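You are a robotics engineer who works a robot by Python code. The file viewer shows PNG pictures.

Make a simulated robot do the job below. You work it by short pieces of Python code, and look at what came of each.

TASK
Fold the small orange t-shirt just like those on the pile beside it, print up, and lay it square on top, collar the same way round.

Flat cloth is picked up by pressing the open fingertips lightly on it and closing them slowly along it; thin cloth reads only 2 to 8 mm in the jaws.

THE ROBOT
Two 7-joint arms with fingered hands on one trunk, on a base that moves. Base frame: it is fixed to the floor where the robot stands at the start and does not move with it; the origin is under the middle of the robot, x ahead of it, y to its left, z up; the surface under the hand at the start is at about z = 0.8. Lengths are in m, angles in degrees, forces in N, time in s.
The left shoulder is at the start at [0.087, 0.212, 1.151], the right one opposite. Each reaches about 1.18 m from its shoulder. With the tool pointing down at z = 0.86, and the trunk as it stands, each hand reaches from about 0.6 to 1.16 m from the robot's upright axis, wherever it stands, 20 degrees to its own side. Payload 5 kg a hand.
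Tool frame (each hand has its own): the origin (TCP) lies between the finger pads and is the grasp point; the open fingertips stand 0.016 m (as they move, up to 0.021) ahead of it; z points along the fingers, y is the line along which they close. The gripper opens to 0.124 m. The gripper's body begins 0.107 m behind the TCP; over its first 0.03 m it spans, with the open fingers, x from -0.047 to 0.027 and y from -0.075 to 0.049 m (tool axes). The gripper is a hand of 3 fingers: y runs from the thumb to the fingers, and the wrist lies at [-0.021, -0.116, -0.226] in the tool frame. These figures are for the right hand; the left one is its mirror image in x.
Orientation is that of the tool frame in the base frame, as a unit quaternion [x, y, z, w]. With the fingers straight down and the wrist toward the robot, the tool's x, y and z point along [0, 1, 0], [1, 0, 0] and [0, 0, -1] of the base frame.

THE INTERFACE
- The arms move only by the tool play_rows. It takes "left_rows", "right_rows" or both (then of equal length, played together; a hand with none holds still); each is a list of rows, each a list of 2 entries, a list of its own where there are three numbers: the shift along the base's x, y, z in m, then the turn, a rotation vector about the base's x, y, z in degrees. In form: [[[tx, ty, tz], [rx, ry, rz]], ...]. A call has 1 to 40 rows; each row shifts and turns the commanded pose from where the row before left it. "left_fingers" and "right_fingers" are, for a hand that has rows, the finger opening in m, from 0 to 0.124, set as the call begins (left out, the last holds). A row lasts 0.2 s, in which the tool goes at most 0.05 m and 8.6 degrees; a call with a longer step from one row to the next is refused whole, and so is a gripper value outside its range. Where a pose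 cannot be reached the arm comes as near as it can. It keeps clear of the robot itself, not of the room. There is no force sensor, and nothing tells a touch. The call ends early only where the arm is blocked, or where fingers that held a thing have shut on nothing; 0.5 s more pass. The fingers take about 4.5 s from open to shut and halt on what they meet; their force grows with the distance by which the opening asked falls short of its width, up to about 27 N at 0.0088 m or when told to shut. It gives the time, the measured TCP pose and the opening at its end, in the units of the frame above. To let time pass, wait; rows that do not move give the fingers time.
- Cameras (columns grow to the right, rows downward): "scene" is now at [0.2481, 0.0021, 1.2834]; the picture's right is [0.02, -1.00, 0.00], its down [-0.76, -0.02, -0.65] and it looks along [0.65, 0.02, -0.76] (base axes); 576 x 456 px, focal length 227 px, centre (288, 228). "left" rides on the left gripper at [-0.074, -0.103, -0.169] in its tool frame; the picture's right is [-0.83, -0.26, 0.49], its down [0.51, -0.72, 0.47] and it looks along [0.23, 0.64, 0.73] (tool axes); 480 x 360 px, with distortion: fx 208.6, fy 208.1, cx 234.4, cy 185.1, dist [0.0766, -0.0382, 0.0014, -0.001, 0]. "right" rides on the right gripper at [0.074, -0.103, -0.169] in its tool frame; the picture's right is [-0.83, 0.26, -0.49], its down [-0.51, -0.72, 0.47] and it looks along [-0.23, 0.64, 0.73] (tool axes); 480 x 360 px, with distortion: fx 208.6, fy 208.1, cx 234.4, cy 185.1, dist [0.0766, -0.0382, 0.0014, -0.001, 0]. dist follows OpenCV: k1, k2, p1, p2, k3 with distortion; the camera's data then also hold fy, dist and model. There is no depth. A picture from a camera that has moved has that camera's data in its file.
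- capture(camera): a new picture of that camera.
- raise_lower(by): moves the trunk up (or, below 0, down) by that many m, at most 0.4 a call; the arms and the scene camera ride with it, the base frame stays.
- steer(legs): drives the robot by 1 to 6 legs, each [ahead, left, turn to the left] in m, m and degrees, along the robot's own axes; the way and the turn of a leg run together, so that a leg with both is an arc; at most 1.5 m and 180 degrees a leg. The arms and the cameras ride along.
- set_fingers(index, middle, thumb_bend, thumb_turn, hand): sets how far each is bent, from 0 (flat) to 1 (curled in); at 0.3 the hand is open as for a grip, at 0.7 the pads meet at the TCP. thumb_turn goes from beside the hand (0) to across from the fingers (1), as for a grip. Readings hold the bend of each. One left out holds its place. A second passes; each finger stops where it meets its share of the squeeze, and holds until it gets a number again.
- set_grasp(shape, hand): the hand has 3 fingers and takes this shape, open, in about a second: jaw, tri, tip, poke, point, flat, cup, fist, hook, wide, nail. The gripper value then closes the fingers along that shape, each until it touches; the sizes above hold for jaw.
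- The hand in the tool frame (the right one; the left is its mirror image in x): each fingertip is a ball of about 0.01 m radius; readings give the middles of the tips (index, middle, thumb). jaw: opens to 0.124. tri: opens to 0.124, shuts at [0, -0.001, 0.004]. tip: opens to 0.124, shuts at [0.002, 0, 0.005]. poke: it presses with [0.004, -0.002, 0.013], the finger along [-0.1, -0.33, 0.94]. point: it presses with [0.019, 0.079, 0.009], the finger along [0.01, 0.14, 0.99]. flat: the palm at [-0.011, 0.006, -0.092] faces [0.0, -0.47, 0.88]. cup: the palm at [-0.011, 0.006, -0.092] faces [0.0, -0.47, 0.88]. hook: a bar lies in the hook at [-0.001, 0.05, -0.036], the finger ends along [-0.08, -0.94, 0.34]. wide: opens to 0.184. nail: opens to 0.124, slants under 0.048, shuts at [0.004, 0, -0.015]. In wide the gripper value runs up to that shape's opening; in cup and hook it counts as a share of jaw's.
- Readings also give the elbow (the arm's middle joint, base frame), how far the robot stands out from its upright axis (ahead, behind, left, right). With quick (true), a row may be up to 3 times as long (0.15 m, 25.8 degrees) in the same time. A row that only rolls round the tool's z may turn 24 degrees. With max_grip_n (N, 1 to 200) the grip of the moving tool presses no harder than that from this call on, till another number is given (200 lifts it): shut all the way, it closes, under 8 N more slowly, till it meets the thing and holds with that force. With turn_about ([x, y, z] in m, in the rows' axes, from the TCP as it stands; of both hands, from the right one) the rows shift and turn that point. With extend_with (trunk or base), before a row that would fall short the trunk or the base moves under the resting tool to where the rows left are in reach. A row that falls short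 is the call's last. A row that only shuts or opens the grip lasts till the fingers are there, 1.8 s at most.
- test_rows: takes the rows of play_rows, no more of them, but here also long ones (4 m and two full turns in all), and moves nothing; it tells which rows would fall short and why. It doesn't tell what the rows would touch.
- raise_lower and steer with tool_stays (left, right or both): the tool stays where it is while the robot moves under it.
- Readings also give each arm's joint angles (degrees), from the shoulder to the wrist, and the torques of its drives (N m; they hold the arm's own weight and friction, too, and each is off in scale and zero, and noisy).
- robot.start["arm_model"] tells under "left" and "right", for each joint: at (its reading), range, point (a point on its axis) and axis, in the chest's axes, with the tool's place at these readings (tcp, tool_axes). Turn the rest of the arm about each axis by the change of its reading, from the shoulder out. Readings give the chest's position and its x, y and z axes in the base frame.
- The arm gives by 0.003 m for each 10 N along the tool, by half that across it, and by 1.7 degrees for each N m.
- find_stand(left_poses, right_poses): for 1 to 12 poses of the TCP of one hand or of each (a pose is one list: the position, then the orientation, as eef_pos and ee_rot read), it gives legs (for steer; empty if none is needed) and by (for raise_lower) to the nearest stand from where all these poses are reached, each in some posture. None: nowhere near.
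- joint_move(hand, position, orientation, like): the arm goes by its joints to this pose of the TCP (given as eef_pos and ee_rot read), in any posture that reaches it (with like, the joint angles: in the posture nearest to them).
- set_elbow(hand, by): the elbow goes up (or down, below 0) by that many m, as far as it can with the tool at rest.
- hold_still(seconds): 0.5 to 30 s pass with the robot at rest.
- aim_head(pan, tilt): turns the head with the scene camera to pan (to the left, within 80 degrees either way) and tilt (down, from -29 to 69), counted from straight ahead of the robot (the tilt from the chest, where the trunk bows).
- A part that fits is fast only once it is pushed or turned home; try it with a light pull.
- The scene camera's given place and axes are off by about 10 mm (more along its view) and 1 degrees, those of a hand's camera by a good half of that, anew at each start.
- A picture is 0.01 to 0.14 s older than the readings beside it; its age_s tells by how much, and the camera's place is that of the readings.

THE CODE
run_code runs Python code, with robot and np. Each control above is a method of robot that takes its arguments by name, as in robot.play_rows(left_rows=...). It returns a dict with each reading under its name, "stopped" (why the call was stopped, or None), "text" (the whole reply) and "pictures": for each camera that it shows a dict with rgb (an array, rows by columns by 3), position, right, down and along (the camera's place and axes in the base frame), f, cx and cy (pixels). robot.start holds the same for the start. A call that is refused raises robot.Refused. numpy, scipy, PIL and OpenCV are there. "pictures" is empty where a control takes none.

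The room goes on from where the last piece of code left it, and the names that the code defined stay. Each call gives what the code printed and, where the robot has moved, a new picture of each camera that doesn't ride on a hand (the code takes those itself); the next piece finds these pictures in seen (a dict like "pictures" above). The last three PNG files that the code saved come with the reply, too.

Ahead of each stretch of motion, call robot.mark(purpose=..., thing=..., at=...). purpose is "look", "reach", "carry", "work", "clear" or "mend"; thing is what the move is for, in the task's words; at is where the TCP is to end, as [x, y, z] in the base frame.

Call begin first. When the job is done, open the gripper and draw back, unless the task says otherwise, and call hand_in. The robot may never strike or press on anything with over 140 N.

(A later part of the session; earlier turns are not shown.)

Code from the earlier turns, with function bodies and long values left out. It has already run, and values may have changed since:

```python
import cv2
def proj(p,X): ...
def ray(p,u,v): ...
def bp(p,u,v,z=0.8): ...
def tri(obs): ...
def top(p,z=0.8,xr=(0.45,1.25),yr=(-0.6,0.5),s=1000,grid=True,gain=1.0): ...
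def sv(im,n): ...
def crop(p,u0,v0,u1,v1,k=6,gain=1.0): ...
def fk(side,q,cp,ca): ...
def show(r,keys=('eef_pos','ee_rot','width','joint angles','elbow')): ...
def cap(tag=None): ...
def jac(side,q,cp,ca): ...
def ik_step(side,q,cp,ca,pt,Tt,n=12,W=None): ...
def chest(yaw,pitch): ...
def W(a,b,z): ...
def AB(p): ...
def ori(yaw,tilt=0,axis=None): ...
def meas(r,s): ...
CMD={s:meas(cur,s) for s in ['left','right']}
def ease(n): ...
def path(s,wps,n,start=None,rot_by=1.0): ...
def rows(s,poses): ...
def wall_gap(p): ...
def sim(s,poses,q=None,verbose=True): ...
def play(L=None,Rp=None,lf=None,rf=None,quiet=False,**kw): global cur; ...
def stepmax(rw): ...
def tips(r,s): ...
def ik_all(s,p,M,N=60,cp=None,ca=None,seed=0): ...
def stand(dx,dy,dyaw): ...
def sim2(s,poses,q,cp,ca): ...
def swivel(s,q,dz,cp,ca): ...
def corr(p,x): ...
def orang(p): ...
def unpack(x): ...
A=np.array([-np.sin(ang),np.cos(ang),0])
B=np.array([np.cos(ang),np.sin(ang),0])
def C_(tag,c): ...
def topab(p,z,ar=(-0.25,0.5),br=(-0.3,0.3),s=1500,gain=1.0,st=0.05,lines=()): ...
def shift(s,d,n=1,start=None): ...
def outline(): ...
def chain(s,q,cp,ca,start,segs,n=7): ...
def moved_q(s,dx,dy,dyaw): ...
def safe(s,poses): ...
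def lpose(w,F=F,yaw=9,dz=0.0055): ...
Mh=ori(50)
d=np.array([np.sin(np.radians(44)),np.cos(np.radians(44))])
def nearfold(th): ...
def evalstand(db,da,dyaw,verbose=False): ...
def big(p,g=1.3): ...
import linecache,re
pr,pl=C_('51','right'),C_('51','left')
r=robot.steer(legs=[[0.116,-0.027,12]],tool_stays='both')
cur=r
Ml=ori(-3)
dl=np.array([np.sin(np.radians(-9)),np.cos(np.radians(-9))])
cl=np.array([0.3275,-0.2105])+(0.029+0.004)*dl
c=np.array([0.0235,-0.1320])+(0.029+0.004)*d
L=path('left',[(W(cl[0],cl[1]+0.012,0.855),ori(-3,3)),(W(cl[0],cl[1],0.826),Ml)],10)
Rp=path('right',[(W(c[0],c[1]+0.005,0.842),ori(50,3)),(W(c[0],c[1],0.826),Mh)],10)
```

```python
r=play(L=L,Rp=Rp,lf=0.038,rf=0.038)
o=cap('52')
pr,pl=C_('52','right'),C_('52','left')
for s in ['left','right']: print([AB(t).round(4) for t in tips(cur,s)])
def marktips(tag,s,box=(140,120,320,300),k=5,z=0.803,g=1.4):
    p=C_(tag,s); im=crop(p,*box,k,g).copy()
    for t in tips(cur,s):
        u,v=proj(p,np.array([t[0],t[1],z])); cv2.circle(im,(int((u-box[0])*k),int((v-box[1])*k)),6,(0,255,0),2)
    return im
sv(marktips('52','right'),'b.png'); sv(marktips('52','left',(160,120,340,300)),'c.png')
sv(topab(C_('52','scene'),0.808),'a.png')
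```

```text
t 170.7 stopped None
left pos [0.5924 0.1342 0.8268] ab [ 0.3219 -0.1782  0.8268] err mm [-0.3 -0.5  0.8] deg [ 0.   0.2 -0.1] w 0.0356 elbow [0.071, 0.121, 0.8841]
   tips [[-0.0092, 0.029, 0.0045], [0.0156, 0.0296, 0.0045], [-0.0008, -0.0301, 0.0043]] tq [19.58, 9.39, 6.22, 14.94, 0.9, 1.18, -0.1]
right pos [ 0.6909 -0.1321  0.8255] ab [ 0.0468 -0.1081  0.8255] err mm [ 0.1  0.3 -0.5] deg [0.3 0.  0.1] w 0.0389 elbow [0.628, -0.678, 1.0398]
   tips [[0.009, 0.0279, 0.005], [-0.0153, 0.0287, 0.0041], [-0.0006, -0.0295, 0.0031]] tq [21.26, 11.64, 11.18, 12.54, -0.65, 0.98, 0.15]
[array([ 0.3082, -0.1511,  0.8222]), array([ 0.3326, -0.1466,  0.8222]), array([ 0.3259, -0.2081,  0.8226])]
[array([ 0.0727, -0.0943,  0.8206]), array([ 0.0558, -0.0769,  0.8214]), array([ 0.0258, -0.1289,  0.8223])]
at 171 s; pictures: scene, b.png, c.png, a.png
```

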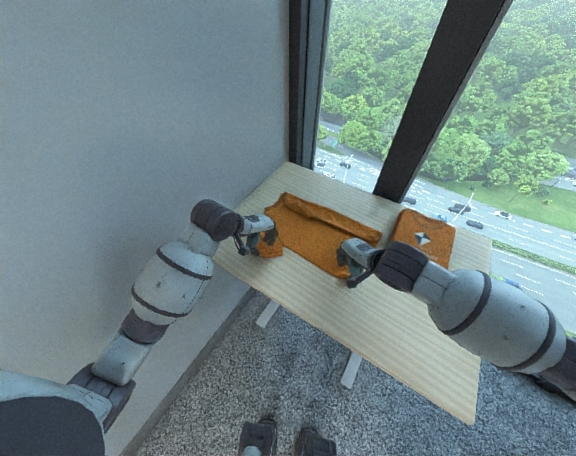

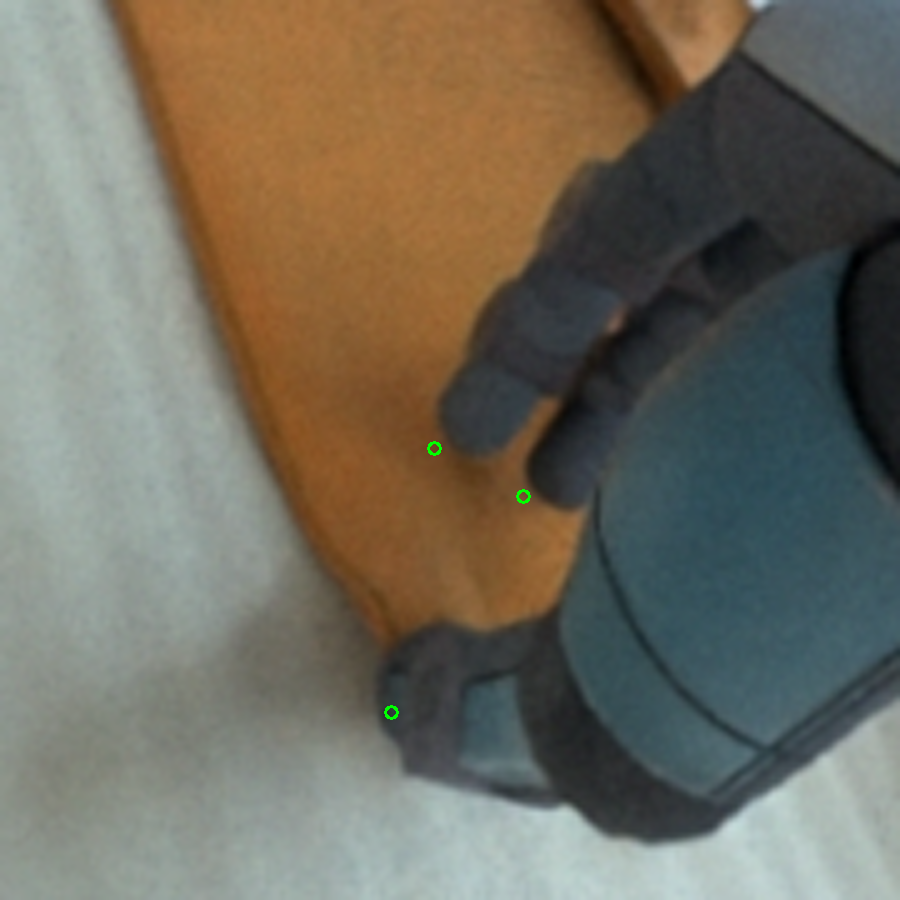

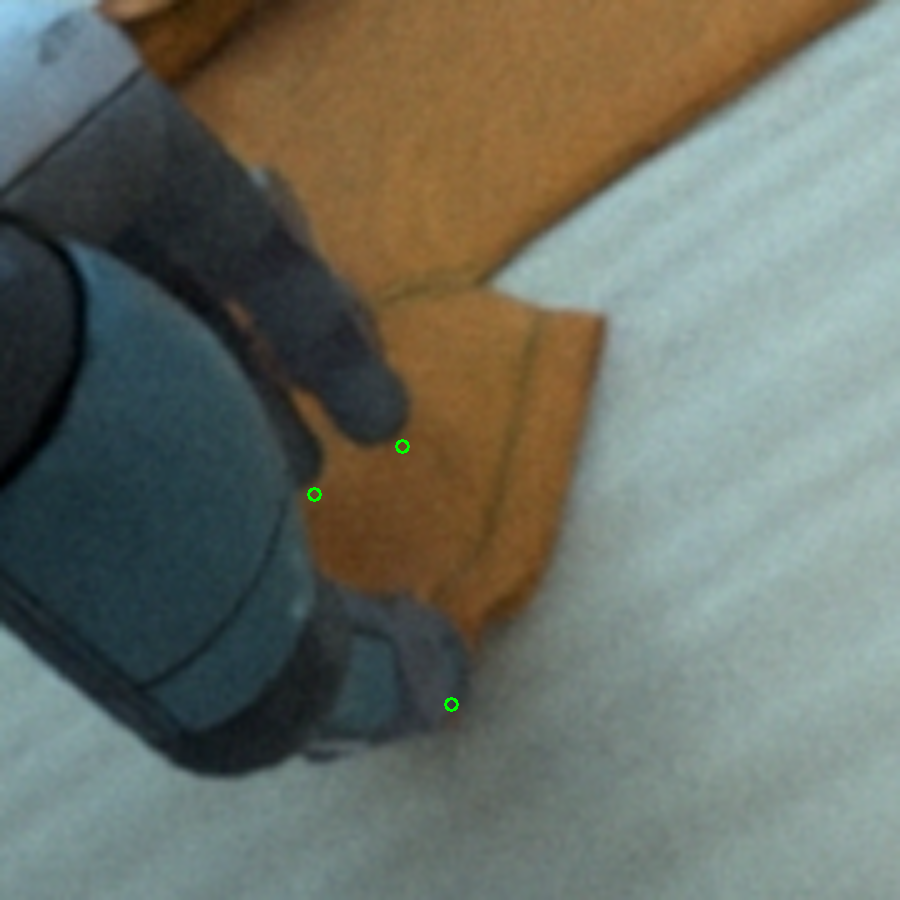

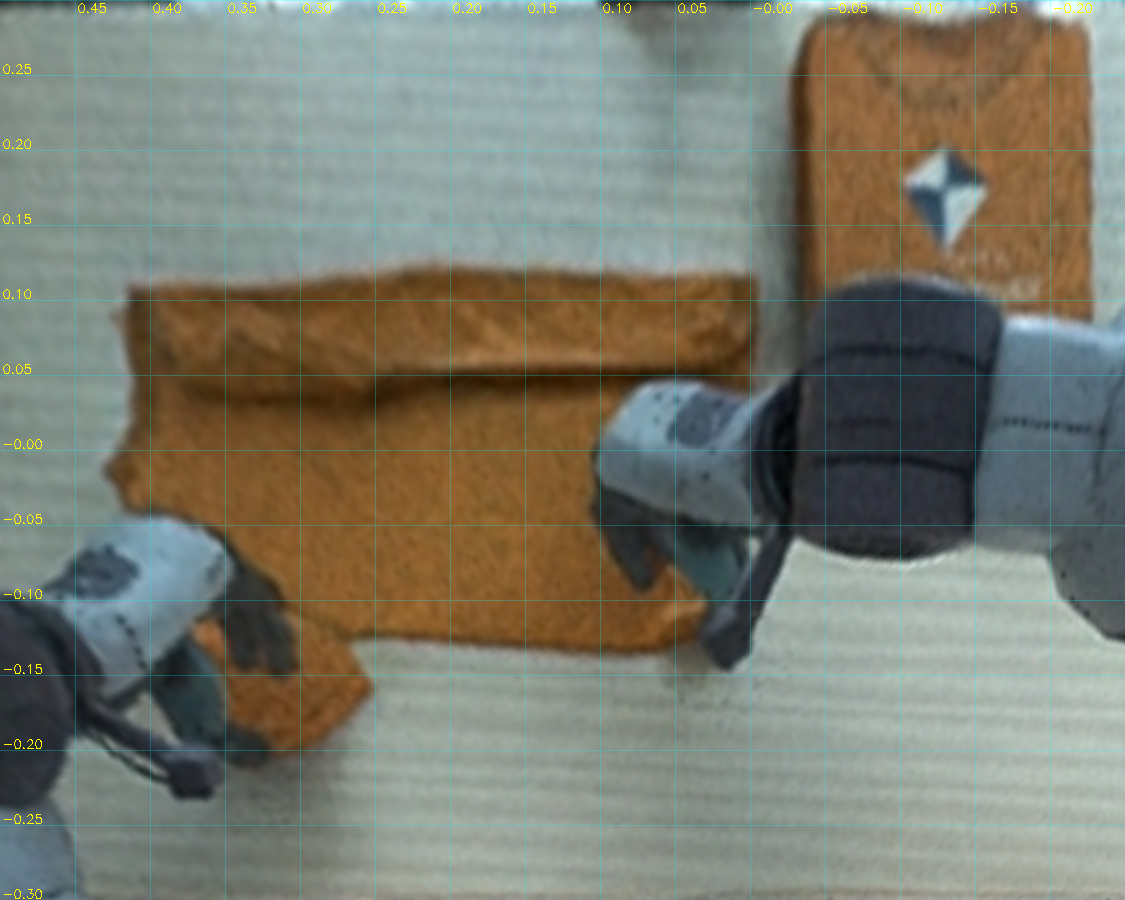

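```python
cl2=cl+0.003*dl; c2=c+0.003*d
L=path('left',[(W(cl2[0],cl2[1],0.8145),Ml)],4); Rp=path('right',[(W(c2[0],c2[1],0.8145),Mh)],4)
r=play(L=L,Rp=Rp)
for s in ['left','right']: print([AB(t).round(4) for t in tips(cur,s)])
robot.mark(purpose='work',thing='pinch near sleeve and hem corner of the orange t-shirt',at=[float(x) for x in CMD['left'][0]+0.017*Ml[:,1]])
L=shift('left',0.017*Ml[:,1],7); Rp=shift('right',0.017*Mh[:,1],7)
L+=[L[-1]]*2; Rp+=[Rp[-1]]*2
safe('left',L)
r=play(L=L,Rp=Rp,lf=0.0,rf=0.0)
o=cap('53')
sv(marktips('53','right'),'b.png'); sv(marktips('53','left',(160,120,340,300)),'c.png')
sv(topab(C_('53','scene'),0.808),'a.png')
```

```text
t 172.0 stopped None
left pos [0.5952 0.1334 0.8183] ab [ 0.3208 -0.1755  0.8183] err mm [-0.5 -1.1  3.8] deg [ 0.   0.2 -0.1] w 0.0362 elbow [0.0719, 0.118, 0.883]
   tips [[-0.0092, 0.029, 0.0045], [0.0156, 0.0296, 0.0045], [0.0011, -0.0301, 0.0039]] tq [17.19, 9.75, 3.89, 11.48, 0.89, 0.42, -0.2]
right pos [ 0.6925 -0.1305  0.8169] ab [ 0.0482 -0.1063  0.8169] err mm [-0.2 -0.4  2.4] deg [0.3 0.  0.1] w 0.0397 elbow [0.6261, -0.676, 1.0359]
   tips [[0.009, 0.0279, 0.005], [-0.0152, 0.0278, 0.0047], [-0.0006, -0.0295, 0.0031]] tq [18.84, 11.68, 8.64, 10.37, -0.39, 0.44, 0.03]
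[array([ 0.3071, -0.1484,  0.8137]), array([ 0.3315, -0.1439,  0.8137]), array([ 0.3266, -0.2051,  0.8145])]
[array([ 0.0741, -0.0926,  0.812 ]), array([ 0.0566, -0.0758,  0.8122]), array([ 0.0272, -0.1271,  0.8137])]
left [ 25.  23. -14. 117.  31. -78.  -6.] wall 0.188 tab 0.195 err 0.000 lim 25(j4) step [0.002 0.   ]
t 174.3 stopped None
left pos [0.6122 0.1322 0.8182] ab [ 0.3178 -0.1587  0.8182] err mm [-0.4 -1.4  3.7] deg [ 0.   0.2 -0.1] w 0.0 elbow [0.09, 0.114, 0.8801]
   tips [[-0.0092, 0.0002, 0.0044], [0.0163, 0.0048, 0.0055], [0.0011, -0.0069, 0.0039]] tq [18.77, 8.51, 5.64, 12.72, 0.59, 0.69, -0.24]
right pos [ 0.7032 -0.1169  0.8173] ab [ 0.0606 -0.0943  0.8173] err mm [-0.4  0.2  2.8] deg [0.2 0.2 0.1] w 0.0 elbow [0.6311, -0.662, 1.0311]
   tips [[0.0088, 0.0022, 0.0051], [-0.0152, 0.0064, 0.0046], [0.0008, -0.0137, 0.0045]] tq [20.15, 11.44, 8.86, 10.14, -0.48, 0.59, 0.06]
at 175 s; pictures: scene, b.png, c.png, a.png
```

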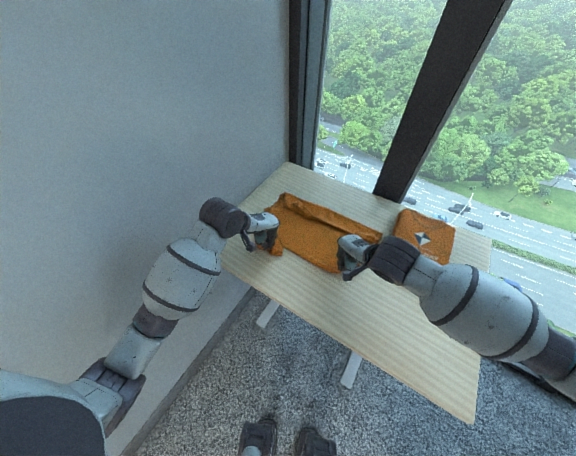

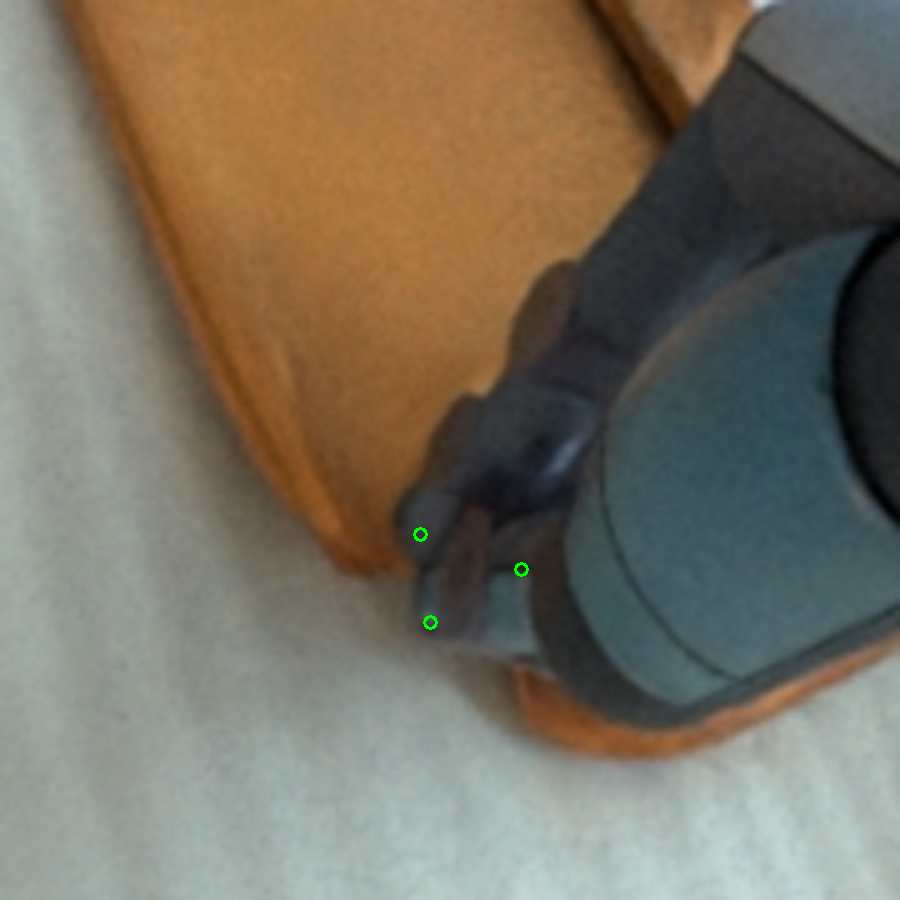

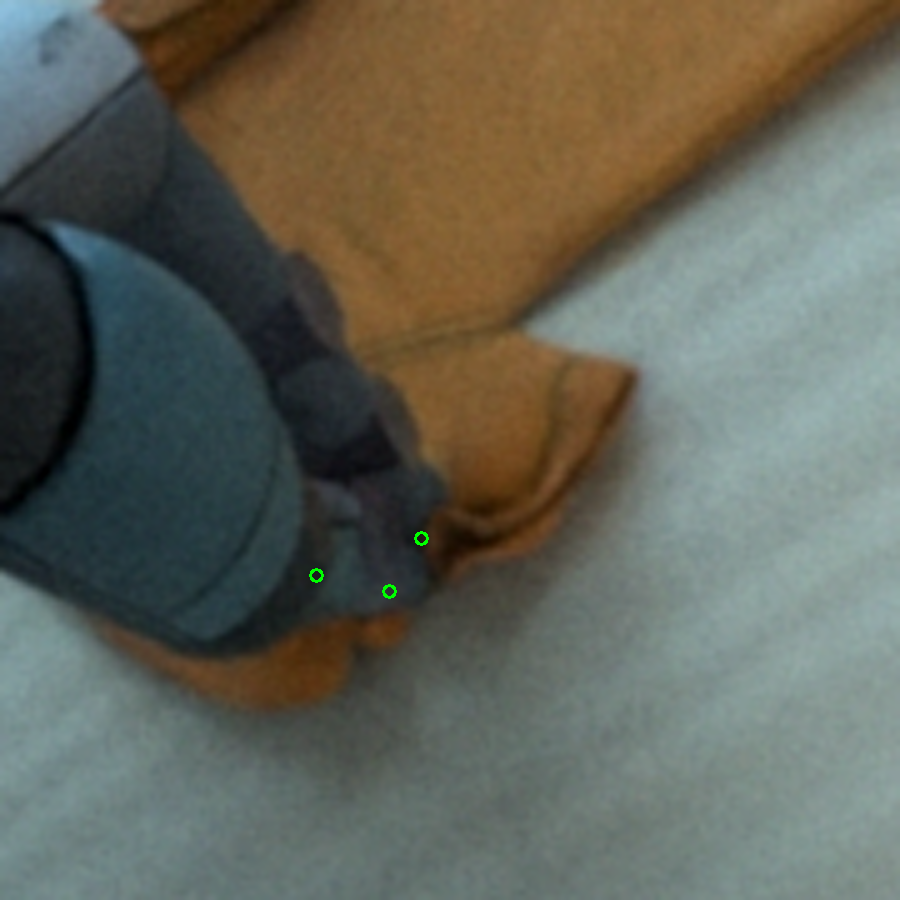

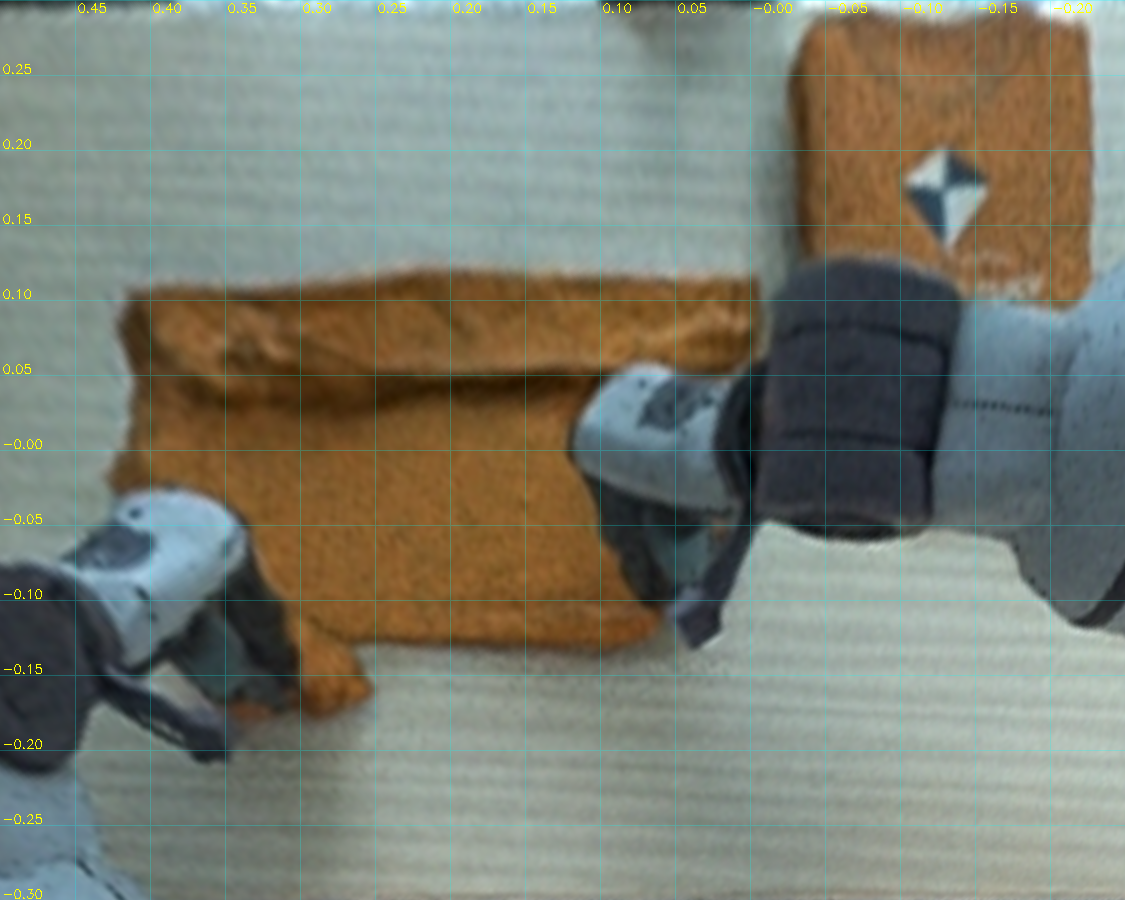

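```python
def nearfold(th):
    t=np.radians(th); k=th/180
    l=(W(0.318,-0.056-0.103*np.cos(t),0.817+0.092*np.sin(t)+0.02*k),ori(-3,34*k))
    rr=(W(0.0606-0.008*k,-0.056-0.038*np.cos(t),0.817+0.040*np.sin(t)+0.012*k),ori(50,36*k))
    return l,rr
ths=80*np.clip(ease(10),0,1)
L=[nearfold(t)[0] for t in ths]; Rp=[nearfold(t)[1] for t in ths]
Lall=L+[nearfold(t)[0] for t in np.linspace(90,180,9)]; Rall=Rp+[nearfold(t)[1] for t in np.linspace(90,180,9)]
safe('left',Lall); safe('right',Rall)
robot.mark(purpose='work',thing='fold the near side of the orange t-shirt in',at=[float(x) for x in Lall[-1][0]])
r=play(L=L,Rp=Rp)
o=cap('54')
sv(big(o['right']),'b.png'); sv(big(o['left']),'c.png')
sv(topab(C_('54','scene'),0.808),'a.png')
```

```text
left [  67.    6.  -29.   61.   31. -100.   -7.] wall 0.169 tab 0.188 err 0.000 lim 10(j6) step [0.021 2.236]
right [ 59.  44. -52.  96.  75. -73.  25.] wall 0.584 tab 0.232 err 0.000 lim 20(j4) step [0.009 2.368]
t 177.1 stopped None
left pos [0.6967 0.1405 0.9177] ab [ 0.3173 -0.0738  0.9177] err mm [ 0.1 -0.7  1.2] deg [ 0.2  0.2 -0.2] w 0.0 elbow [0.2662, 0.16, 0.936]
   tips [[-0.0076, 0.0024, 0.0041], [0.0182, 0.0045, 0.0047], [0.0025, -0.007, 0.0035]] tq [32.69, 3.06, 7.09, 12.78, 0.76, 0.86, -0.17]
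right pos [ 0.7361 -0.1169  0.861 ] ab [ 0.0571 -0.0616  0.861 ] err mm [ 1.   0.2 -0.7] deg [ 0.  -0.4  0.1] w 0.0 elbow [0.666, -0.6481, 1.064]
   tips [[0.0105, -0.0001, 0.0034], [-0.0144, 0.0052, 0.0039], [-0.0013, -0.0093, 0.0035]] tq [26.19, 10.71, 13.29, 10.91, -0.08, 1.12, 0.12]
at 177 s; pictures: scene, b.png, c.png, a.png
```

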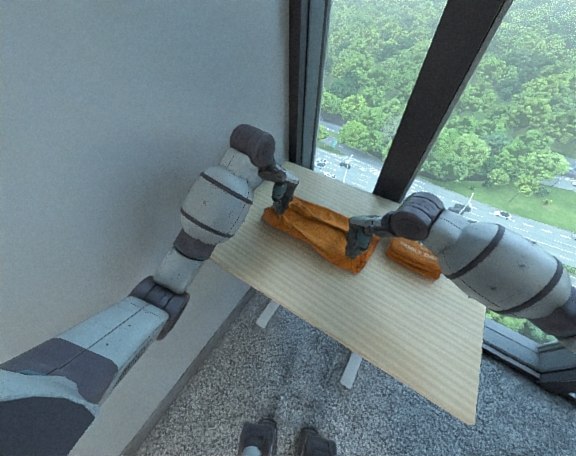

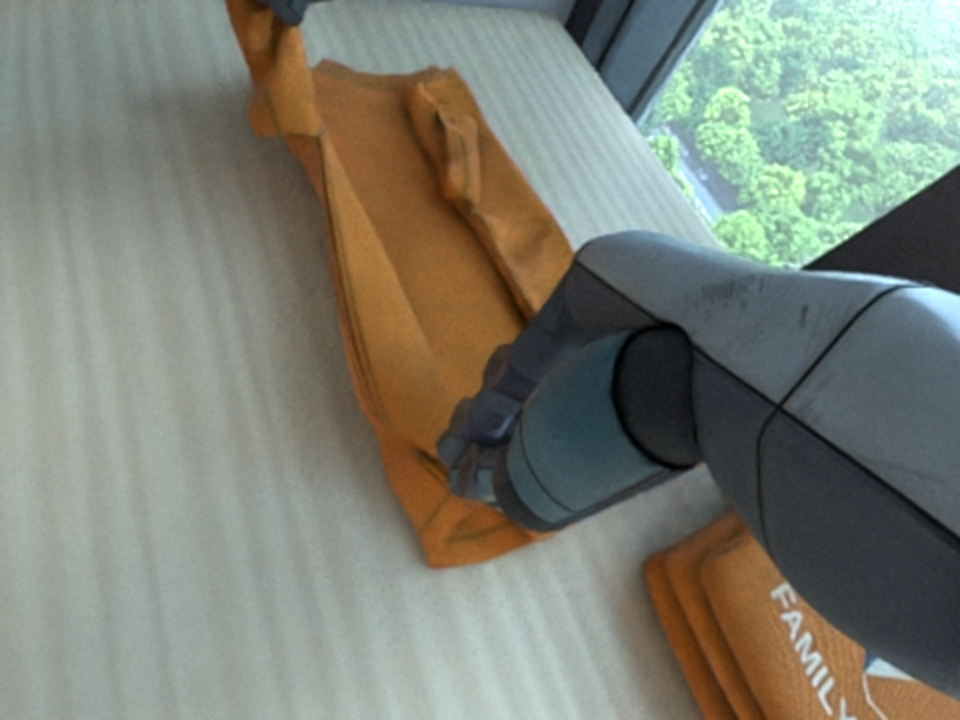

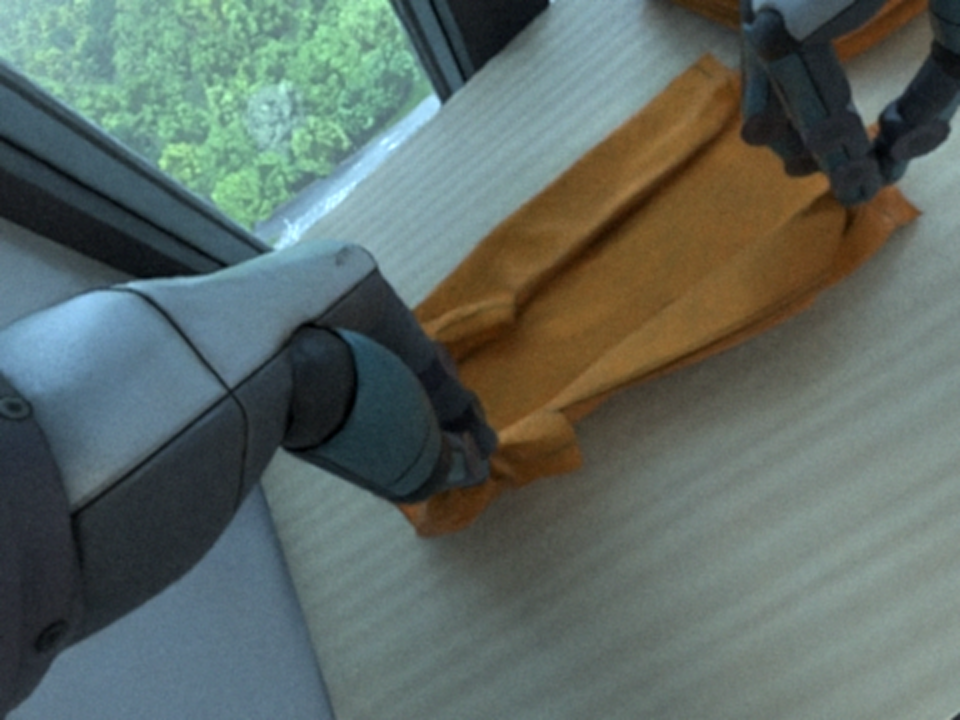

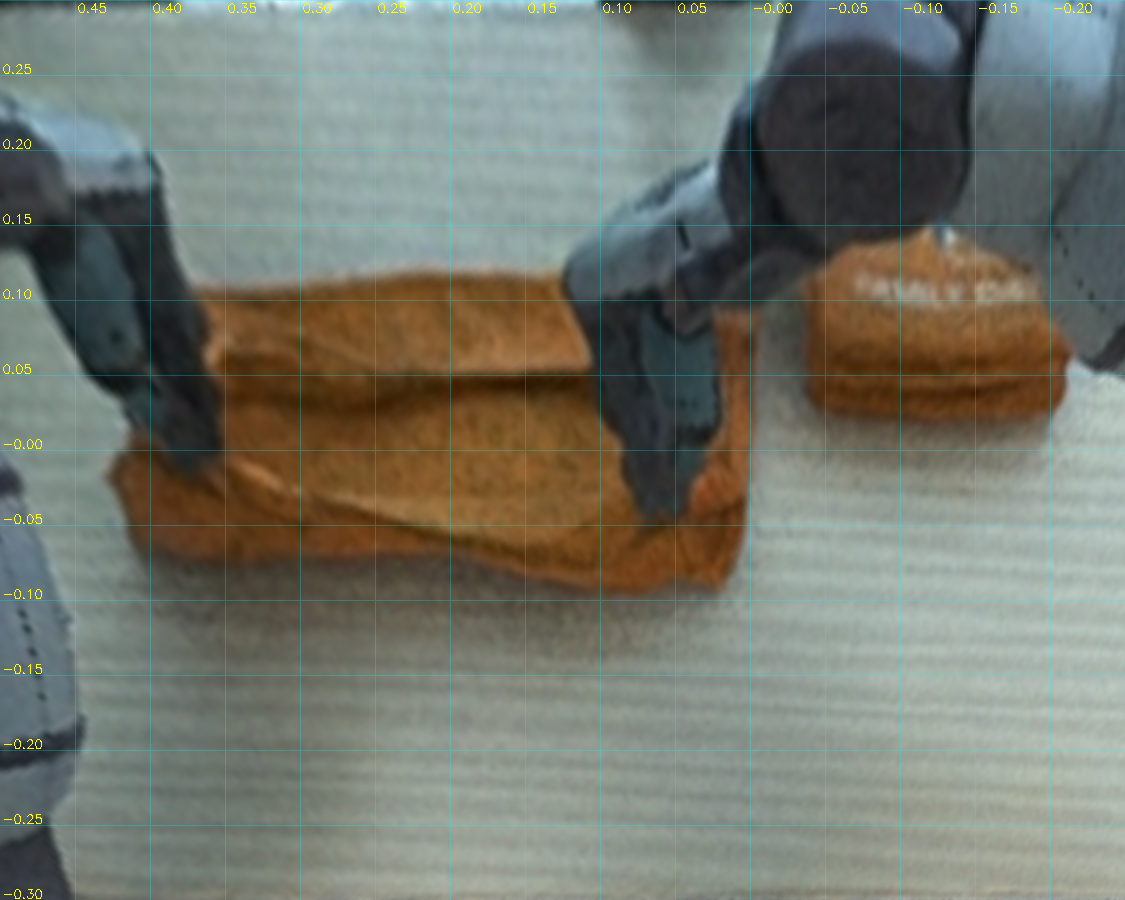

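```python
L=path('left',[(W(0.318,-0.03,0.918),ori(-3,21)),(W(0.318,0.012,0.895),ori(-3,27))],8)
Rp=path('right',[(W(0.053,-0.04,0.864),ori(50,23)),(W(0.048,-0.02,0.855),ori(50,30))],8)
safe('left',L); safe('right',Rp)
r=play(L=L,Rp=Rp)
o=cap('55')
sv(big(o['right']),'b.png'); sv(big(o['left']),'c.png')
sv(topab(C_('55','scene'),0.808),'a.png')
```

```text
left [  62.   11.  -26.   80.   33. -105.   -3.] wall 0.168 tab 0.189 err 0.000 lim 9(j6) step [0.016 2.243]
right [ 60.  47. -52. 103.  70. -72.  28.] wall 0.588 tab 0.265 err 0.000 lim 27(j4) step [0.008 2.57 ]
t 182.4 stopped None
left pos [0.7818 0.1495 0.8955] ab [0.3173 0.0117 0.8955] err mm [-0.2 -0.7  0.5] deg [ 0.1  0.2 -0.5] w 0.0 elbow [0.3652, 0.1641, 0.9987]
   tips [[-0.0076, 0.0024, 0.0041], [0.0182, 0.0045, 0.0047], [0.0025, -0.007, 0.0035]] tq [41.86, 0.25, 8.98, 15.15, 0.87, 0.41, -0.12]
right pos [ 0.7783 -0.1218  0.8535] ab [ 0.0479 -0.0201  0.8535] err mm [-0.1 -0.1 -1.5] deg [-0.3  0.   0.1] w 0.0 elbow [0.681, -0.6231, 1.0669]
   tips [[0.0105, -0.0001, 0.0034], [-0.0149, 0.0038, 0.0042], [-0.0023, -0.0084, 0.0041]] tq [30.32, 11.12, 13.49, 10.78, 0.47, 0.77, 0.06]
at 183 s; pictures: scene, b.png, c.png, a.png
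```

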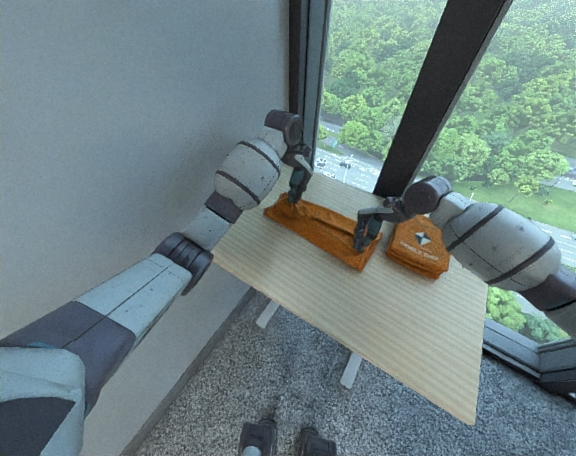

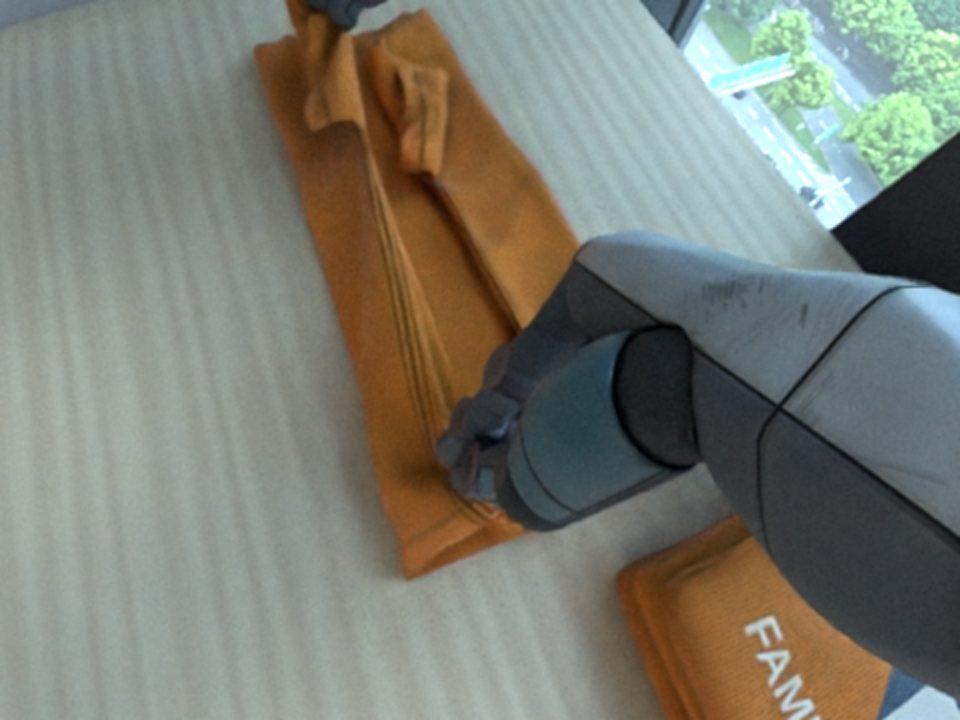

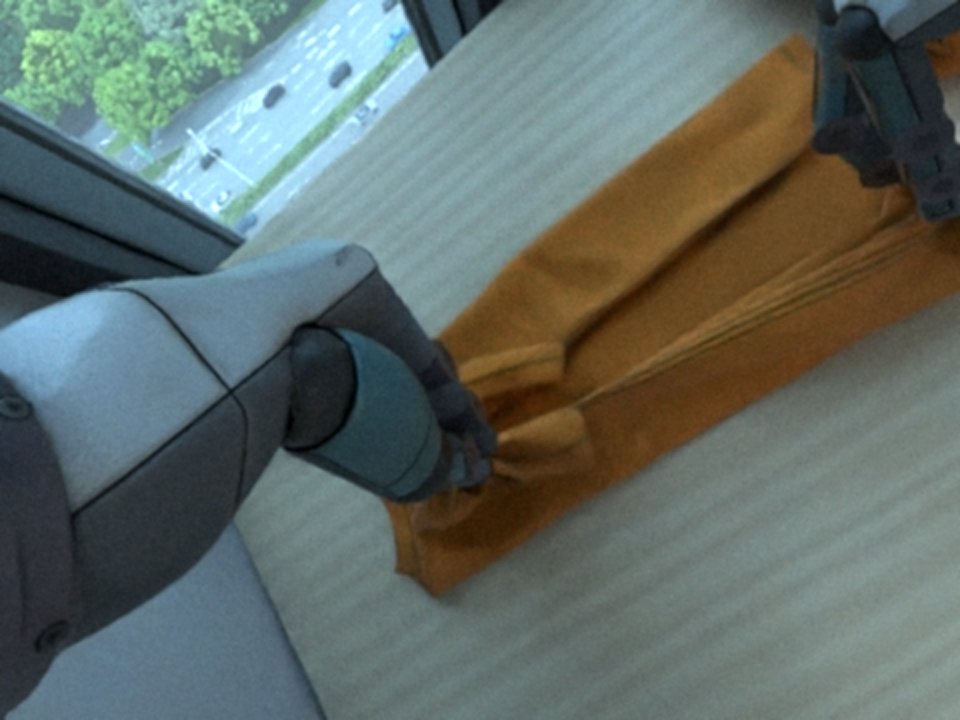

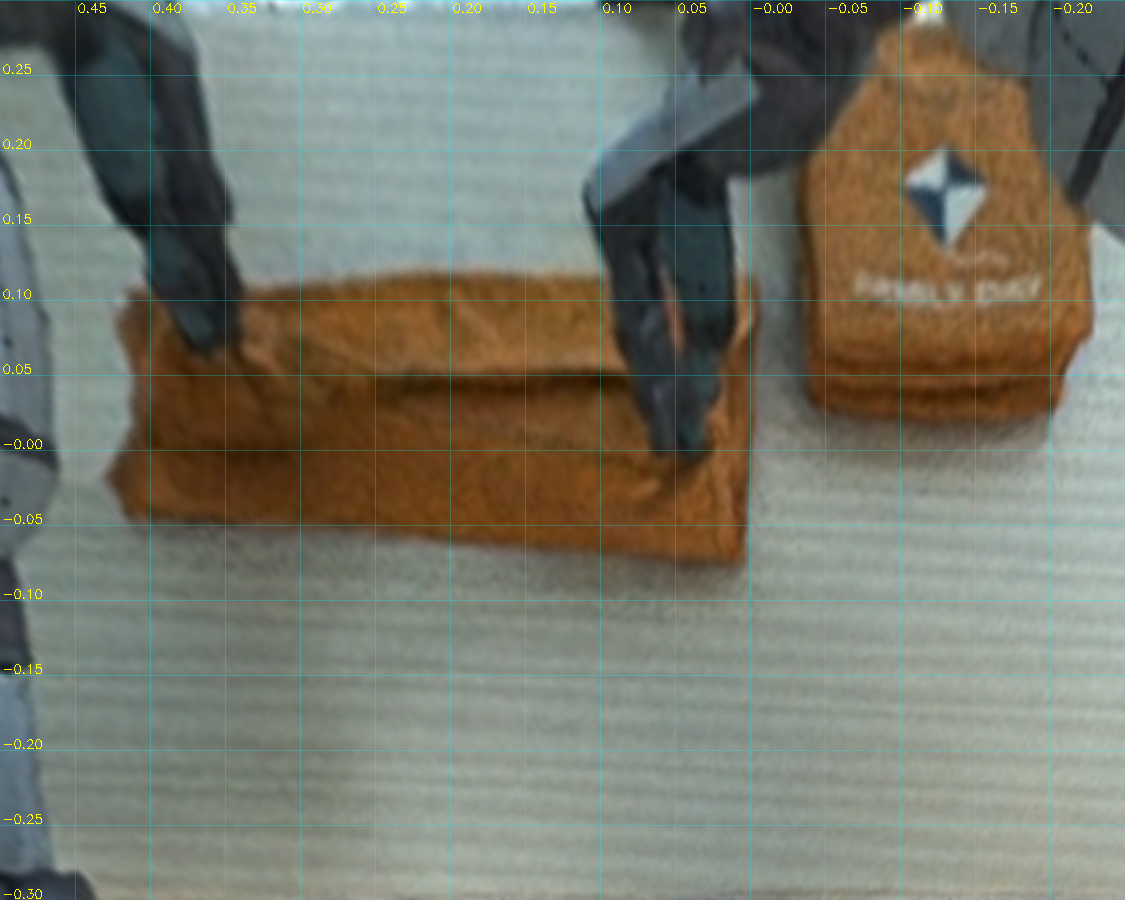

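```python
L=path('left',[(W(0.320,-0.035,0.889),ori(-3,24))],6)
Rp=path('right',[(W(0.046,-0.018,0.850),ori(50,32))],6)
safe('left',L); safe('right',Rp)
r=play(L=L,Rp=Rp)
o=cap('56')
sv(big(o['right']),'b.png'); sv(big(o['left']),'c.png')
sv(topab(C_('56','scene'),0.808),'a.png')
```

```text
left [  57.   17.  -27.   91.   37. -103.    0.] wall 0.159 tab 0.193 err 0.000 lim 11(j6) step [0.011 0.722]
right [ 60.  46. -52. 101.  72. -73.  27.] wall 0.597 tab 0.265 err 0.000 lim 41(j4) step [0.001 0.481]
t 187.1 stopped None
left pos [0.7346 0.1467 0.8904] ab [ 0.3195 -0.0355  0.8904] err mm [-0.4 -0.6  1.4] deg [ 0.2  0.3 -0.4] w 0.0 elbow [0.3141, 0.1728, 0.9701]
   tips [[-0.0076, 0.0024, 0.0041], [0.0182, 0.0045, 0.0047], [0.0025, -0.007, 0.0035]] tq [37.64, 0.54, 7.55, 13.03, 0.73, 0.53, -0.13]
right pos [ 0.7797 -0.1233  0.8478] ab [ 0.0462 -0.0189  0.8478] err mm [-0.9  0.1 -2.2] deg [-0.2  0.   0.1] w 0.0 elbow [0.6809, -0.6201, 1.0641]
   tips [[0.0105, -0.0001, 0.0034], [-0.0149, 0.0038, 0.0042], [-0.0023, -0.0084, 0.0041]] tq [30.72, 10.96, 13.49, 10.22, 0.58, 0.69, 0.03]
at 187 s; pictures: scene, b.png, c.png, a.png
```

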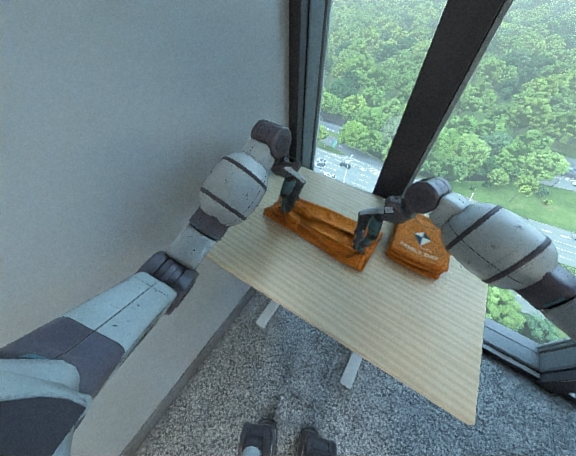

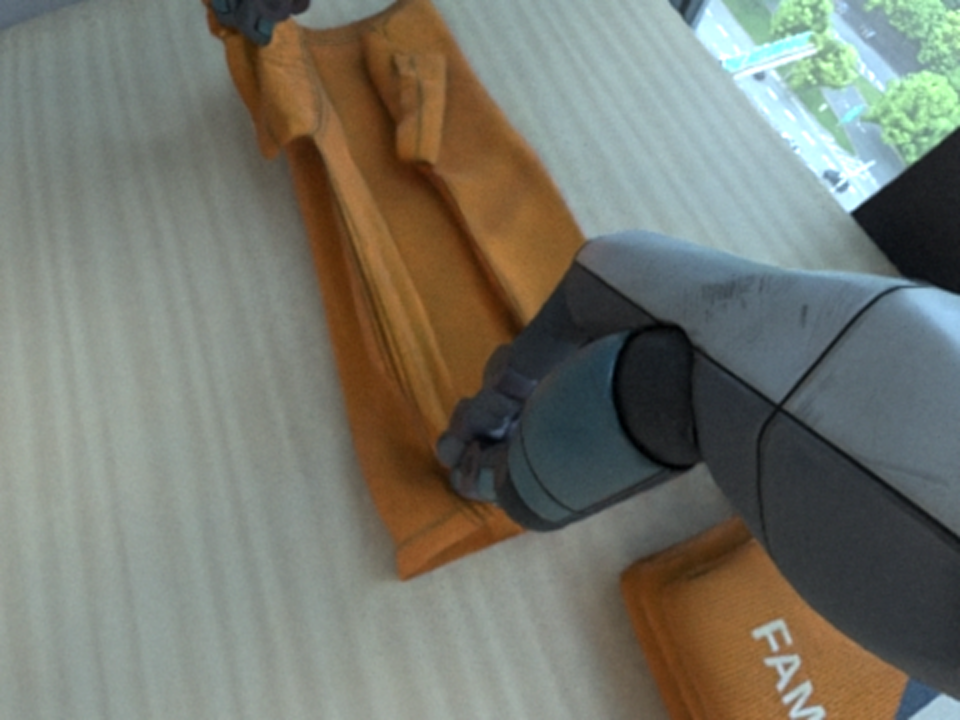

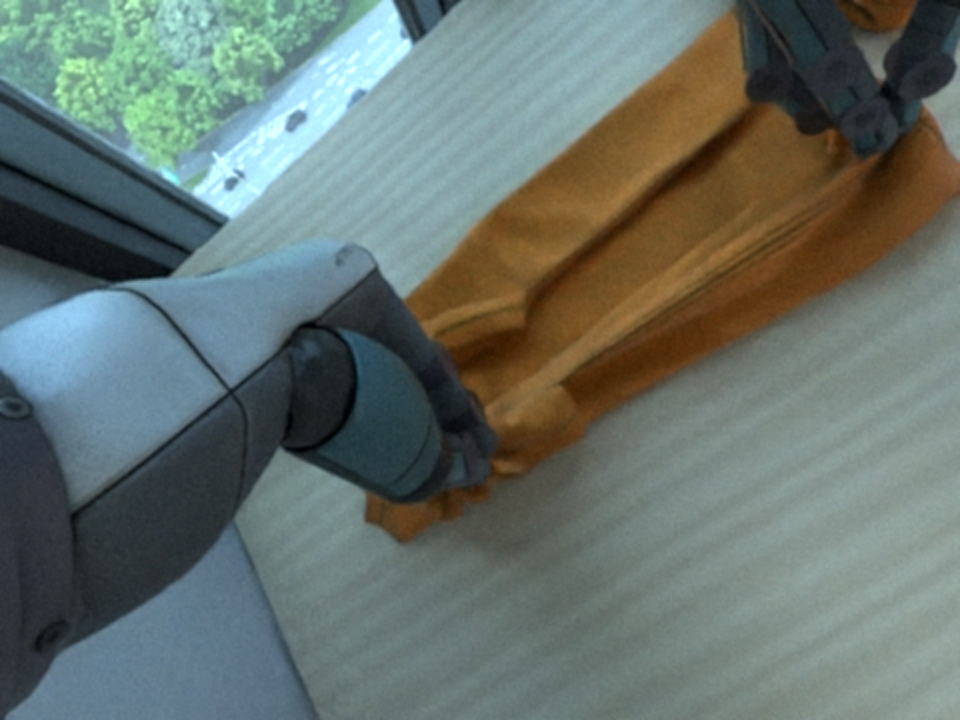

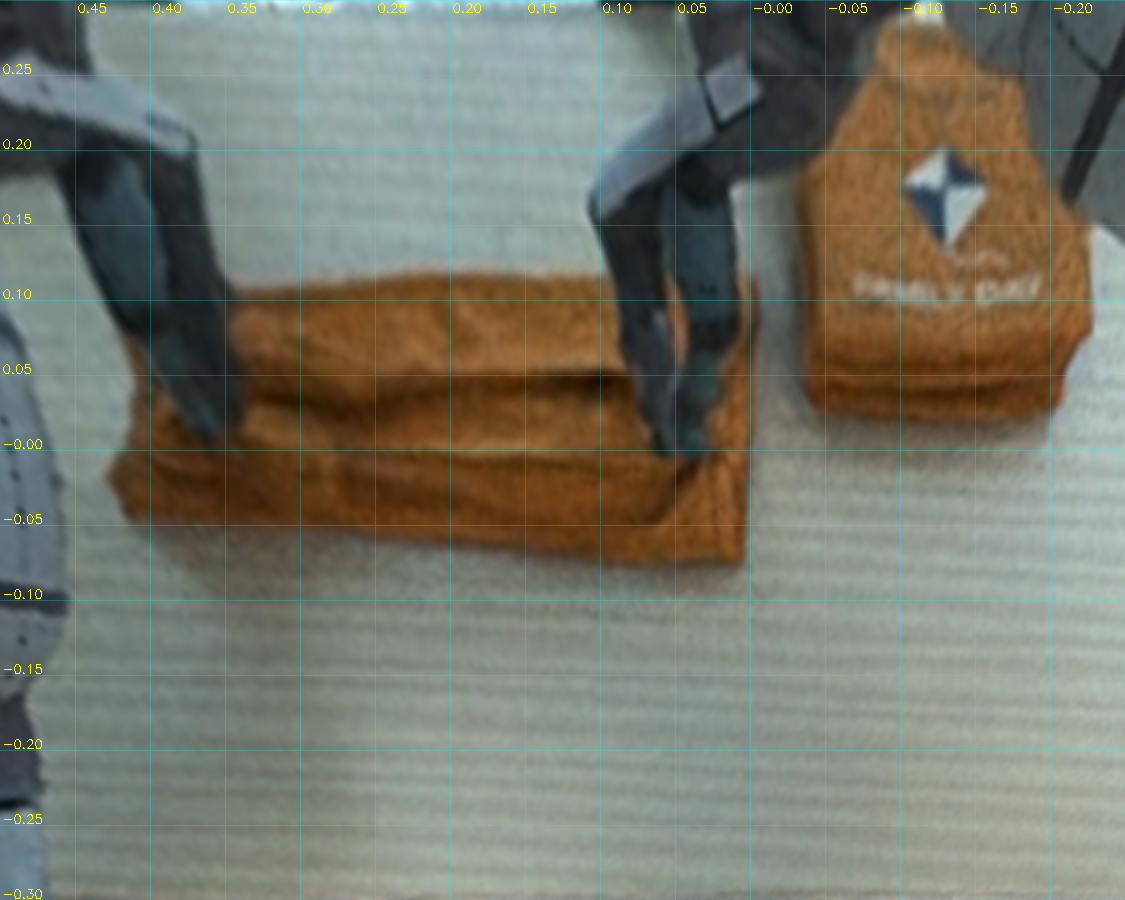

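```python
L=path('left',[(W(0.321,-0.075,0.895),ori(-3,18)),(W(0.322,-0.115,0.868),ori(-3,12))],8)
L2=path('left',[(W(0.322,-0.066,0.892),ori(-3,19)),(W(0.322,-0.012,0.872),ori(-3,28))],8,start=L[-1])
safe('left',L+L2)
robot.mark(purpose='mend',thing='near fold of the orange t-shirt at the shoulder',at=[float(x) for x in L2[-1][0]])
r=play(L=L)
o=cap('57')
sv(big(o['right']),'b.png'); sv(big(o['left']),'c.png')
sv(topab(C_('57','scene'),0.808),'a.png')
```

```text
left [  60.   14.  -29.   83.   36. -103.   -1.] wall 0.145 tab 0.191 err 0.000 lim 12(j6) step [0.019 3.218]
t 189.6 stopped None
left pos [0.6558 0.1408 0.869 ] ab [ 0.3218 -0.1145  0.869 ] err mm [ 0.5 -0.1  1. ] deg [ 0.3  0.3 -0.1] w 0.0 elbow [0.192, 0.175, 0.922]
   tips [[-0.0076, 0.0024, 0.0041], [0.0182, 0.0045, 0.0047], [0.0025, -0.007, 0.0035]] tq [28.66, 6.26, 7.78, 12.84, 0.92, 0.76, 0.05]
right pos [ 0.7797 -0.1235  0.8479] ab [ 0.046  -0.0189  0.8479] err mm [-0.9 -0.1 -2.1] deg [-0.3  0.   0. ] w 0.0 elbow [0.6809, -0.6201, 1.0641]
   tips [[0.0105, -0.0001, 0.0034], [-0.0149, 0.0038, 0.0042], [-0.0023, -0.0084, 0.0041]] tq [30.67, 10.85, 13.72, 10.14, 0.5, 0.7, -0.02]
at 190 s; pictures: scene, b.png, c.png, a.png
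```

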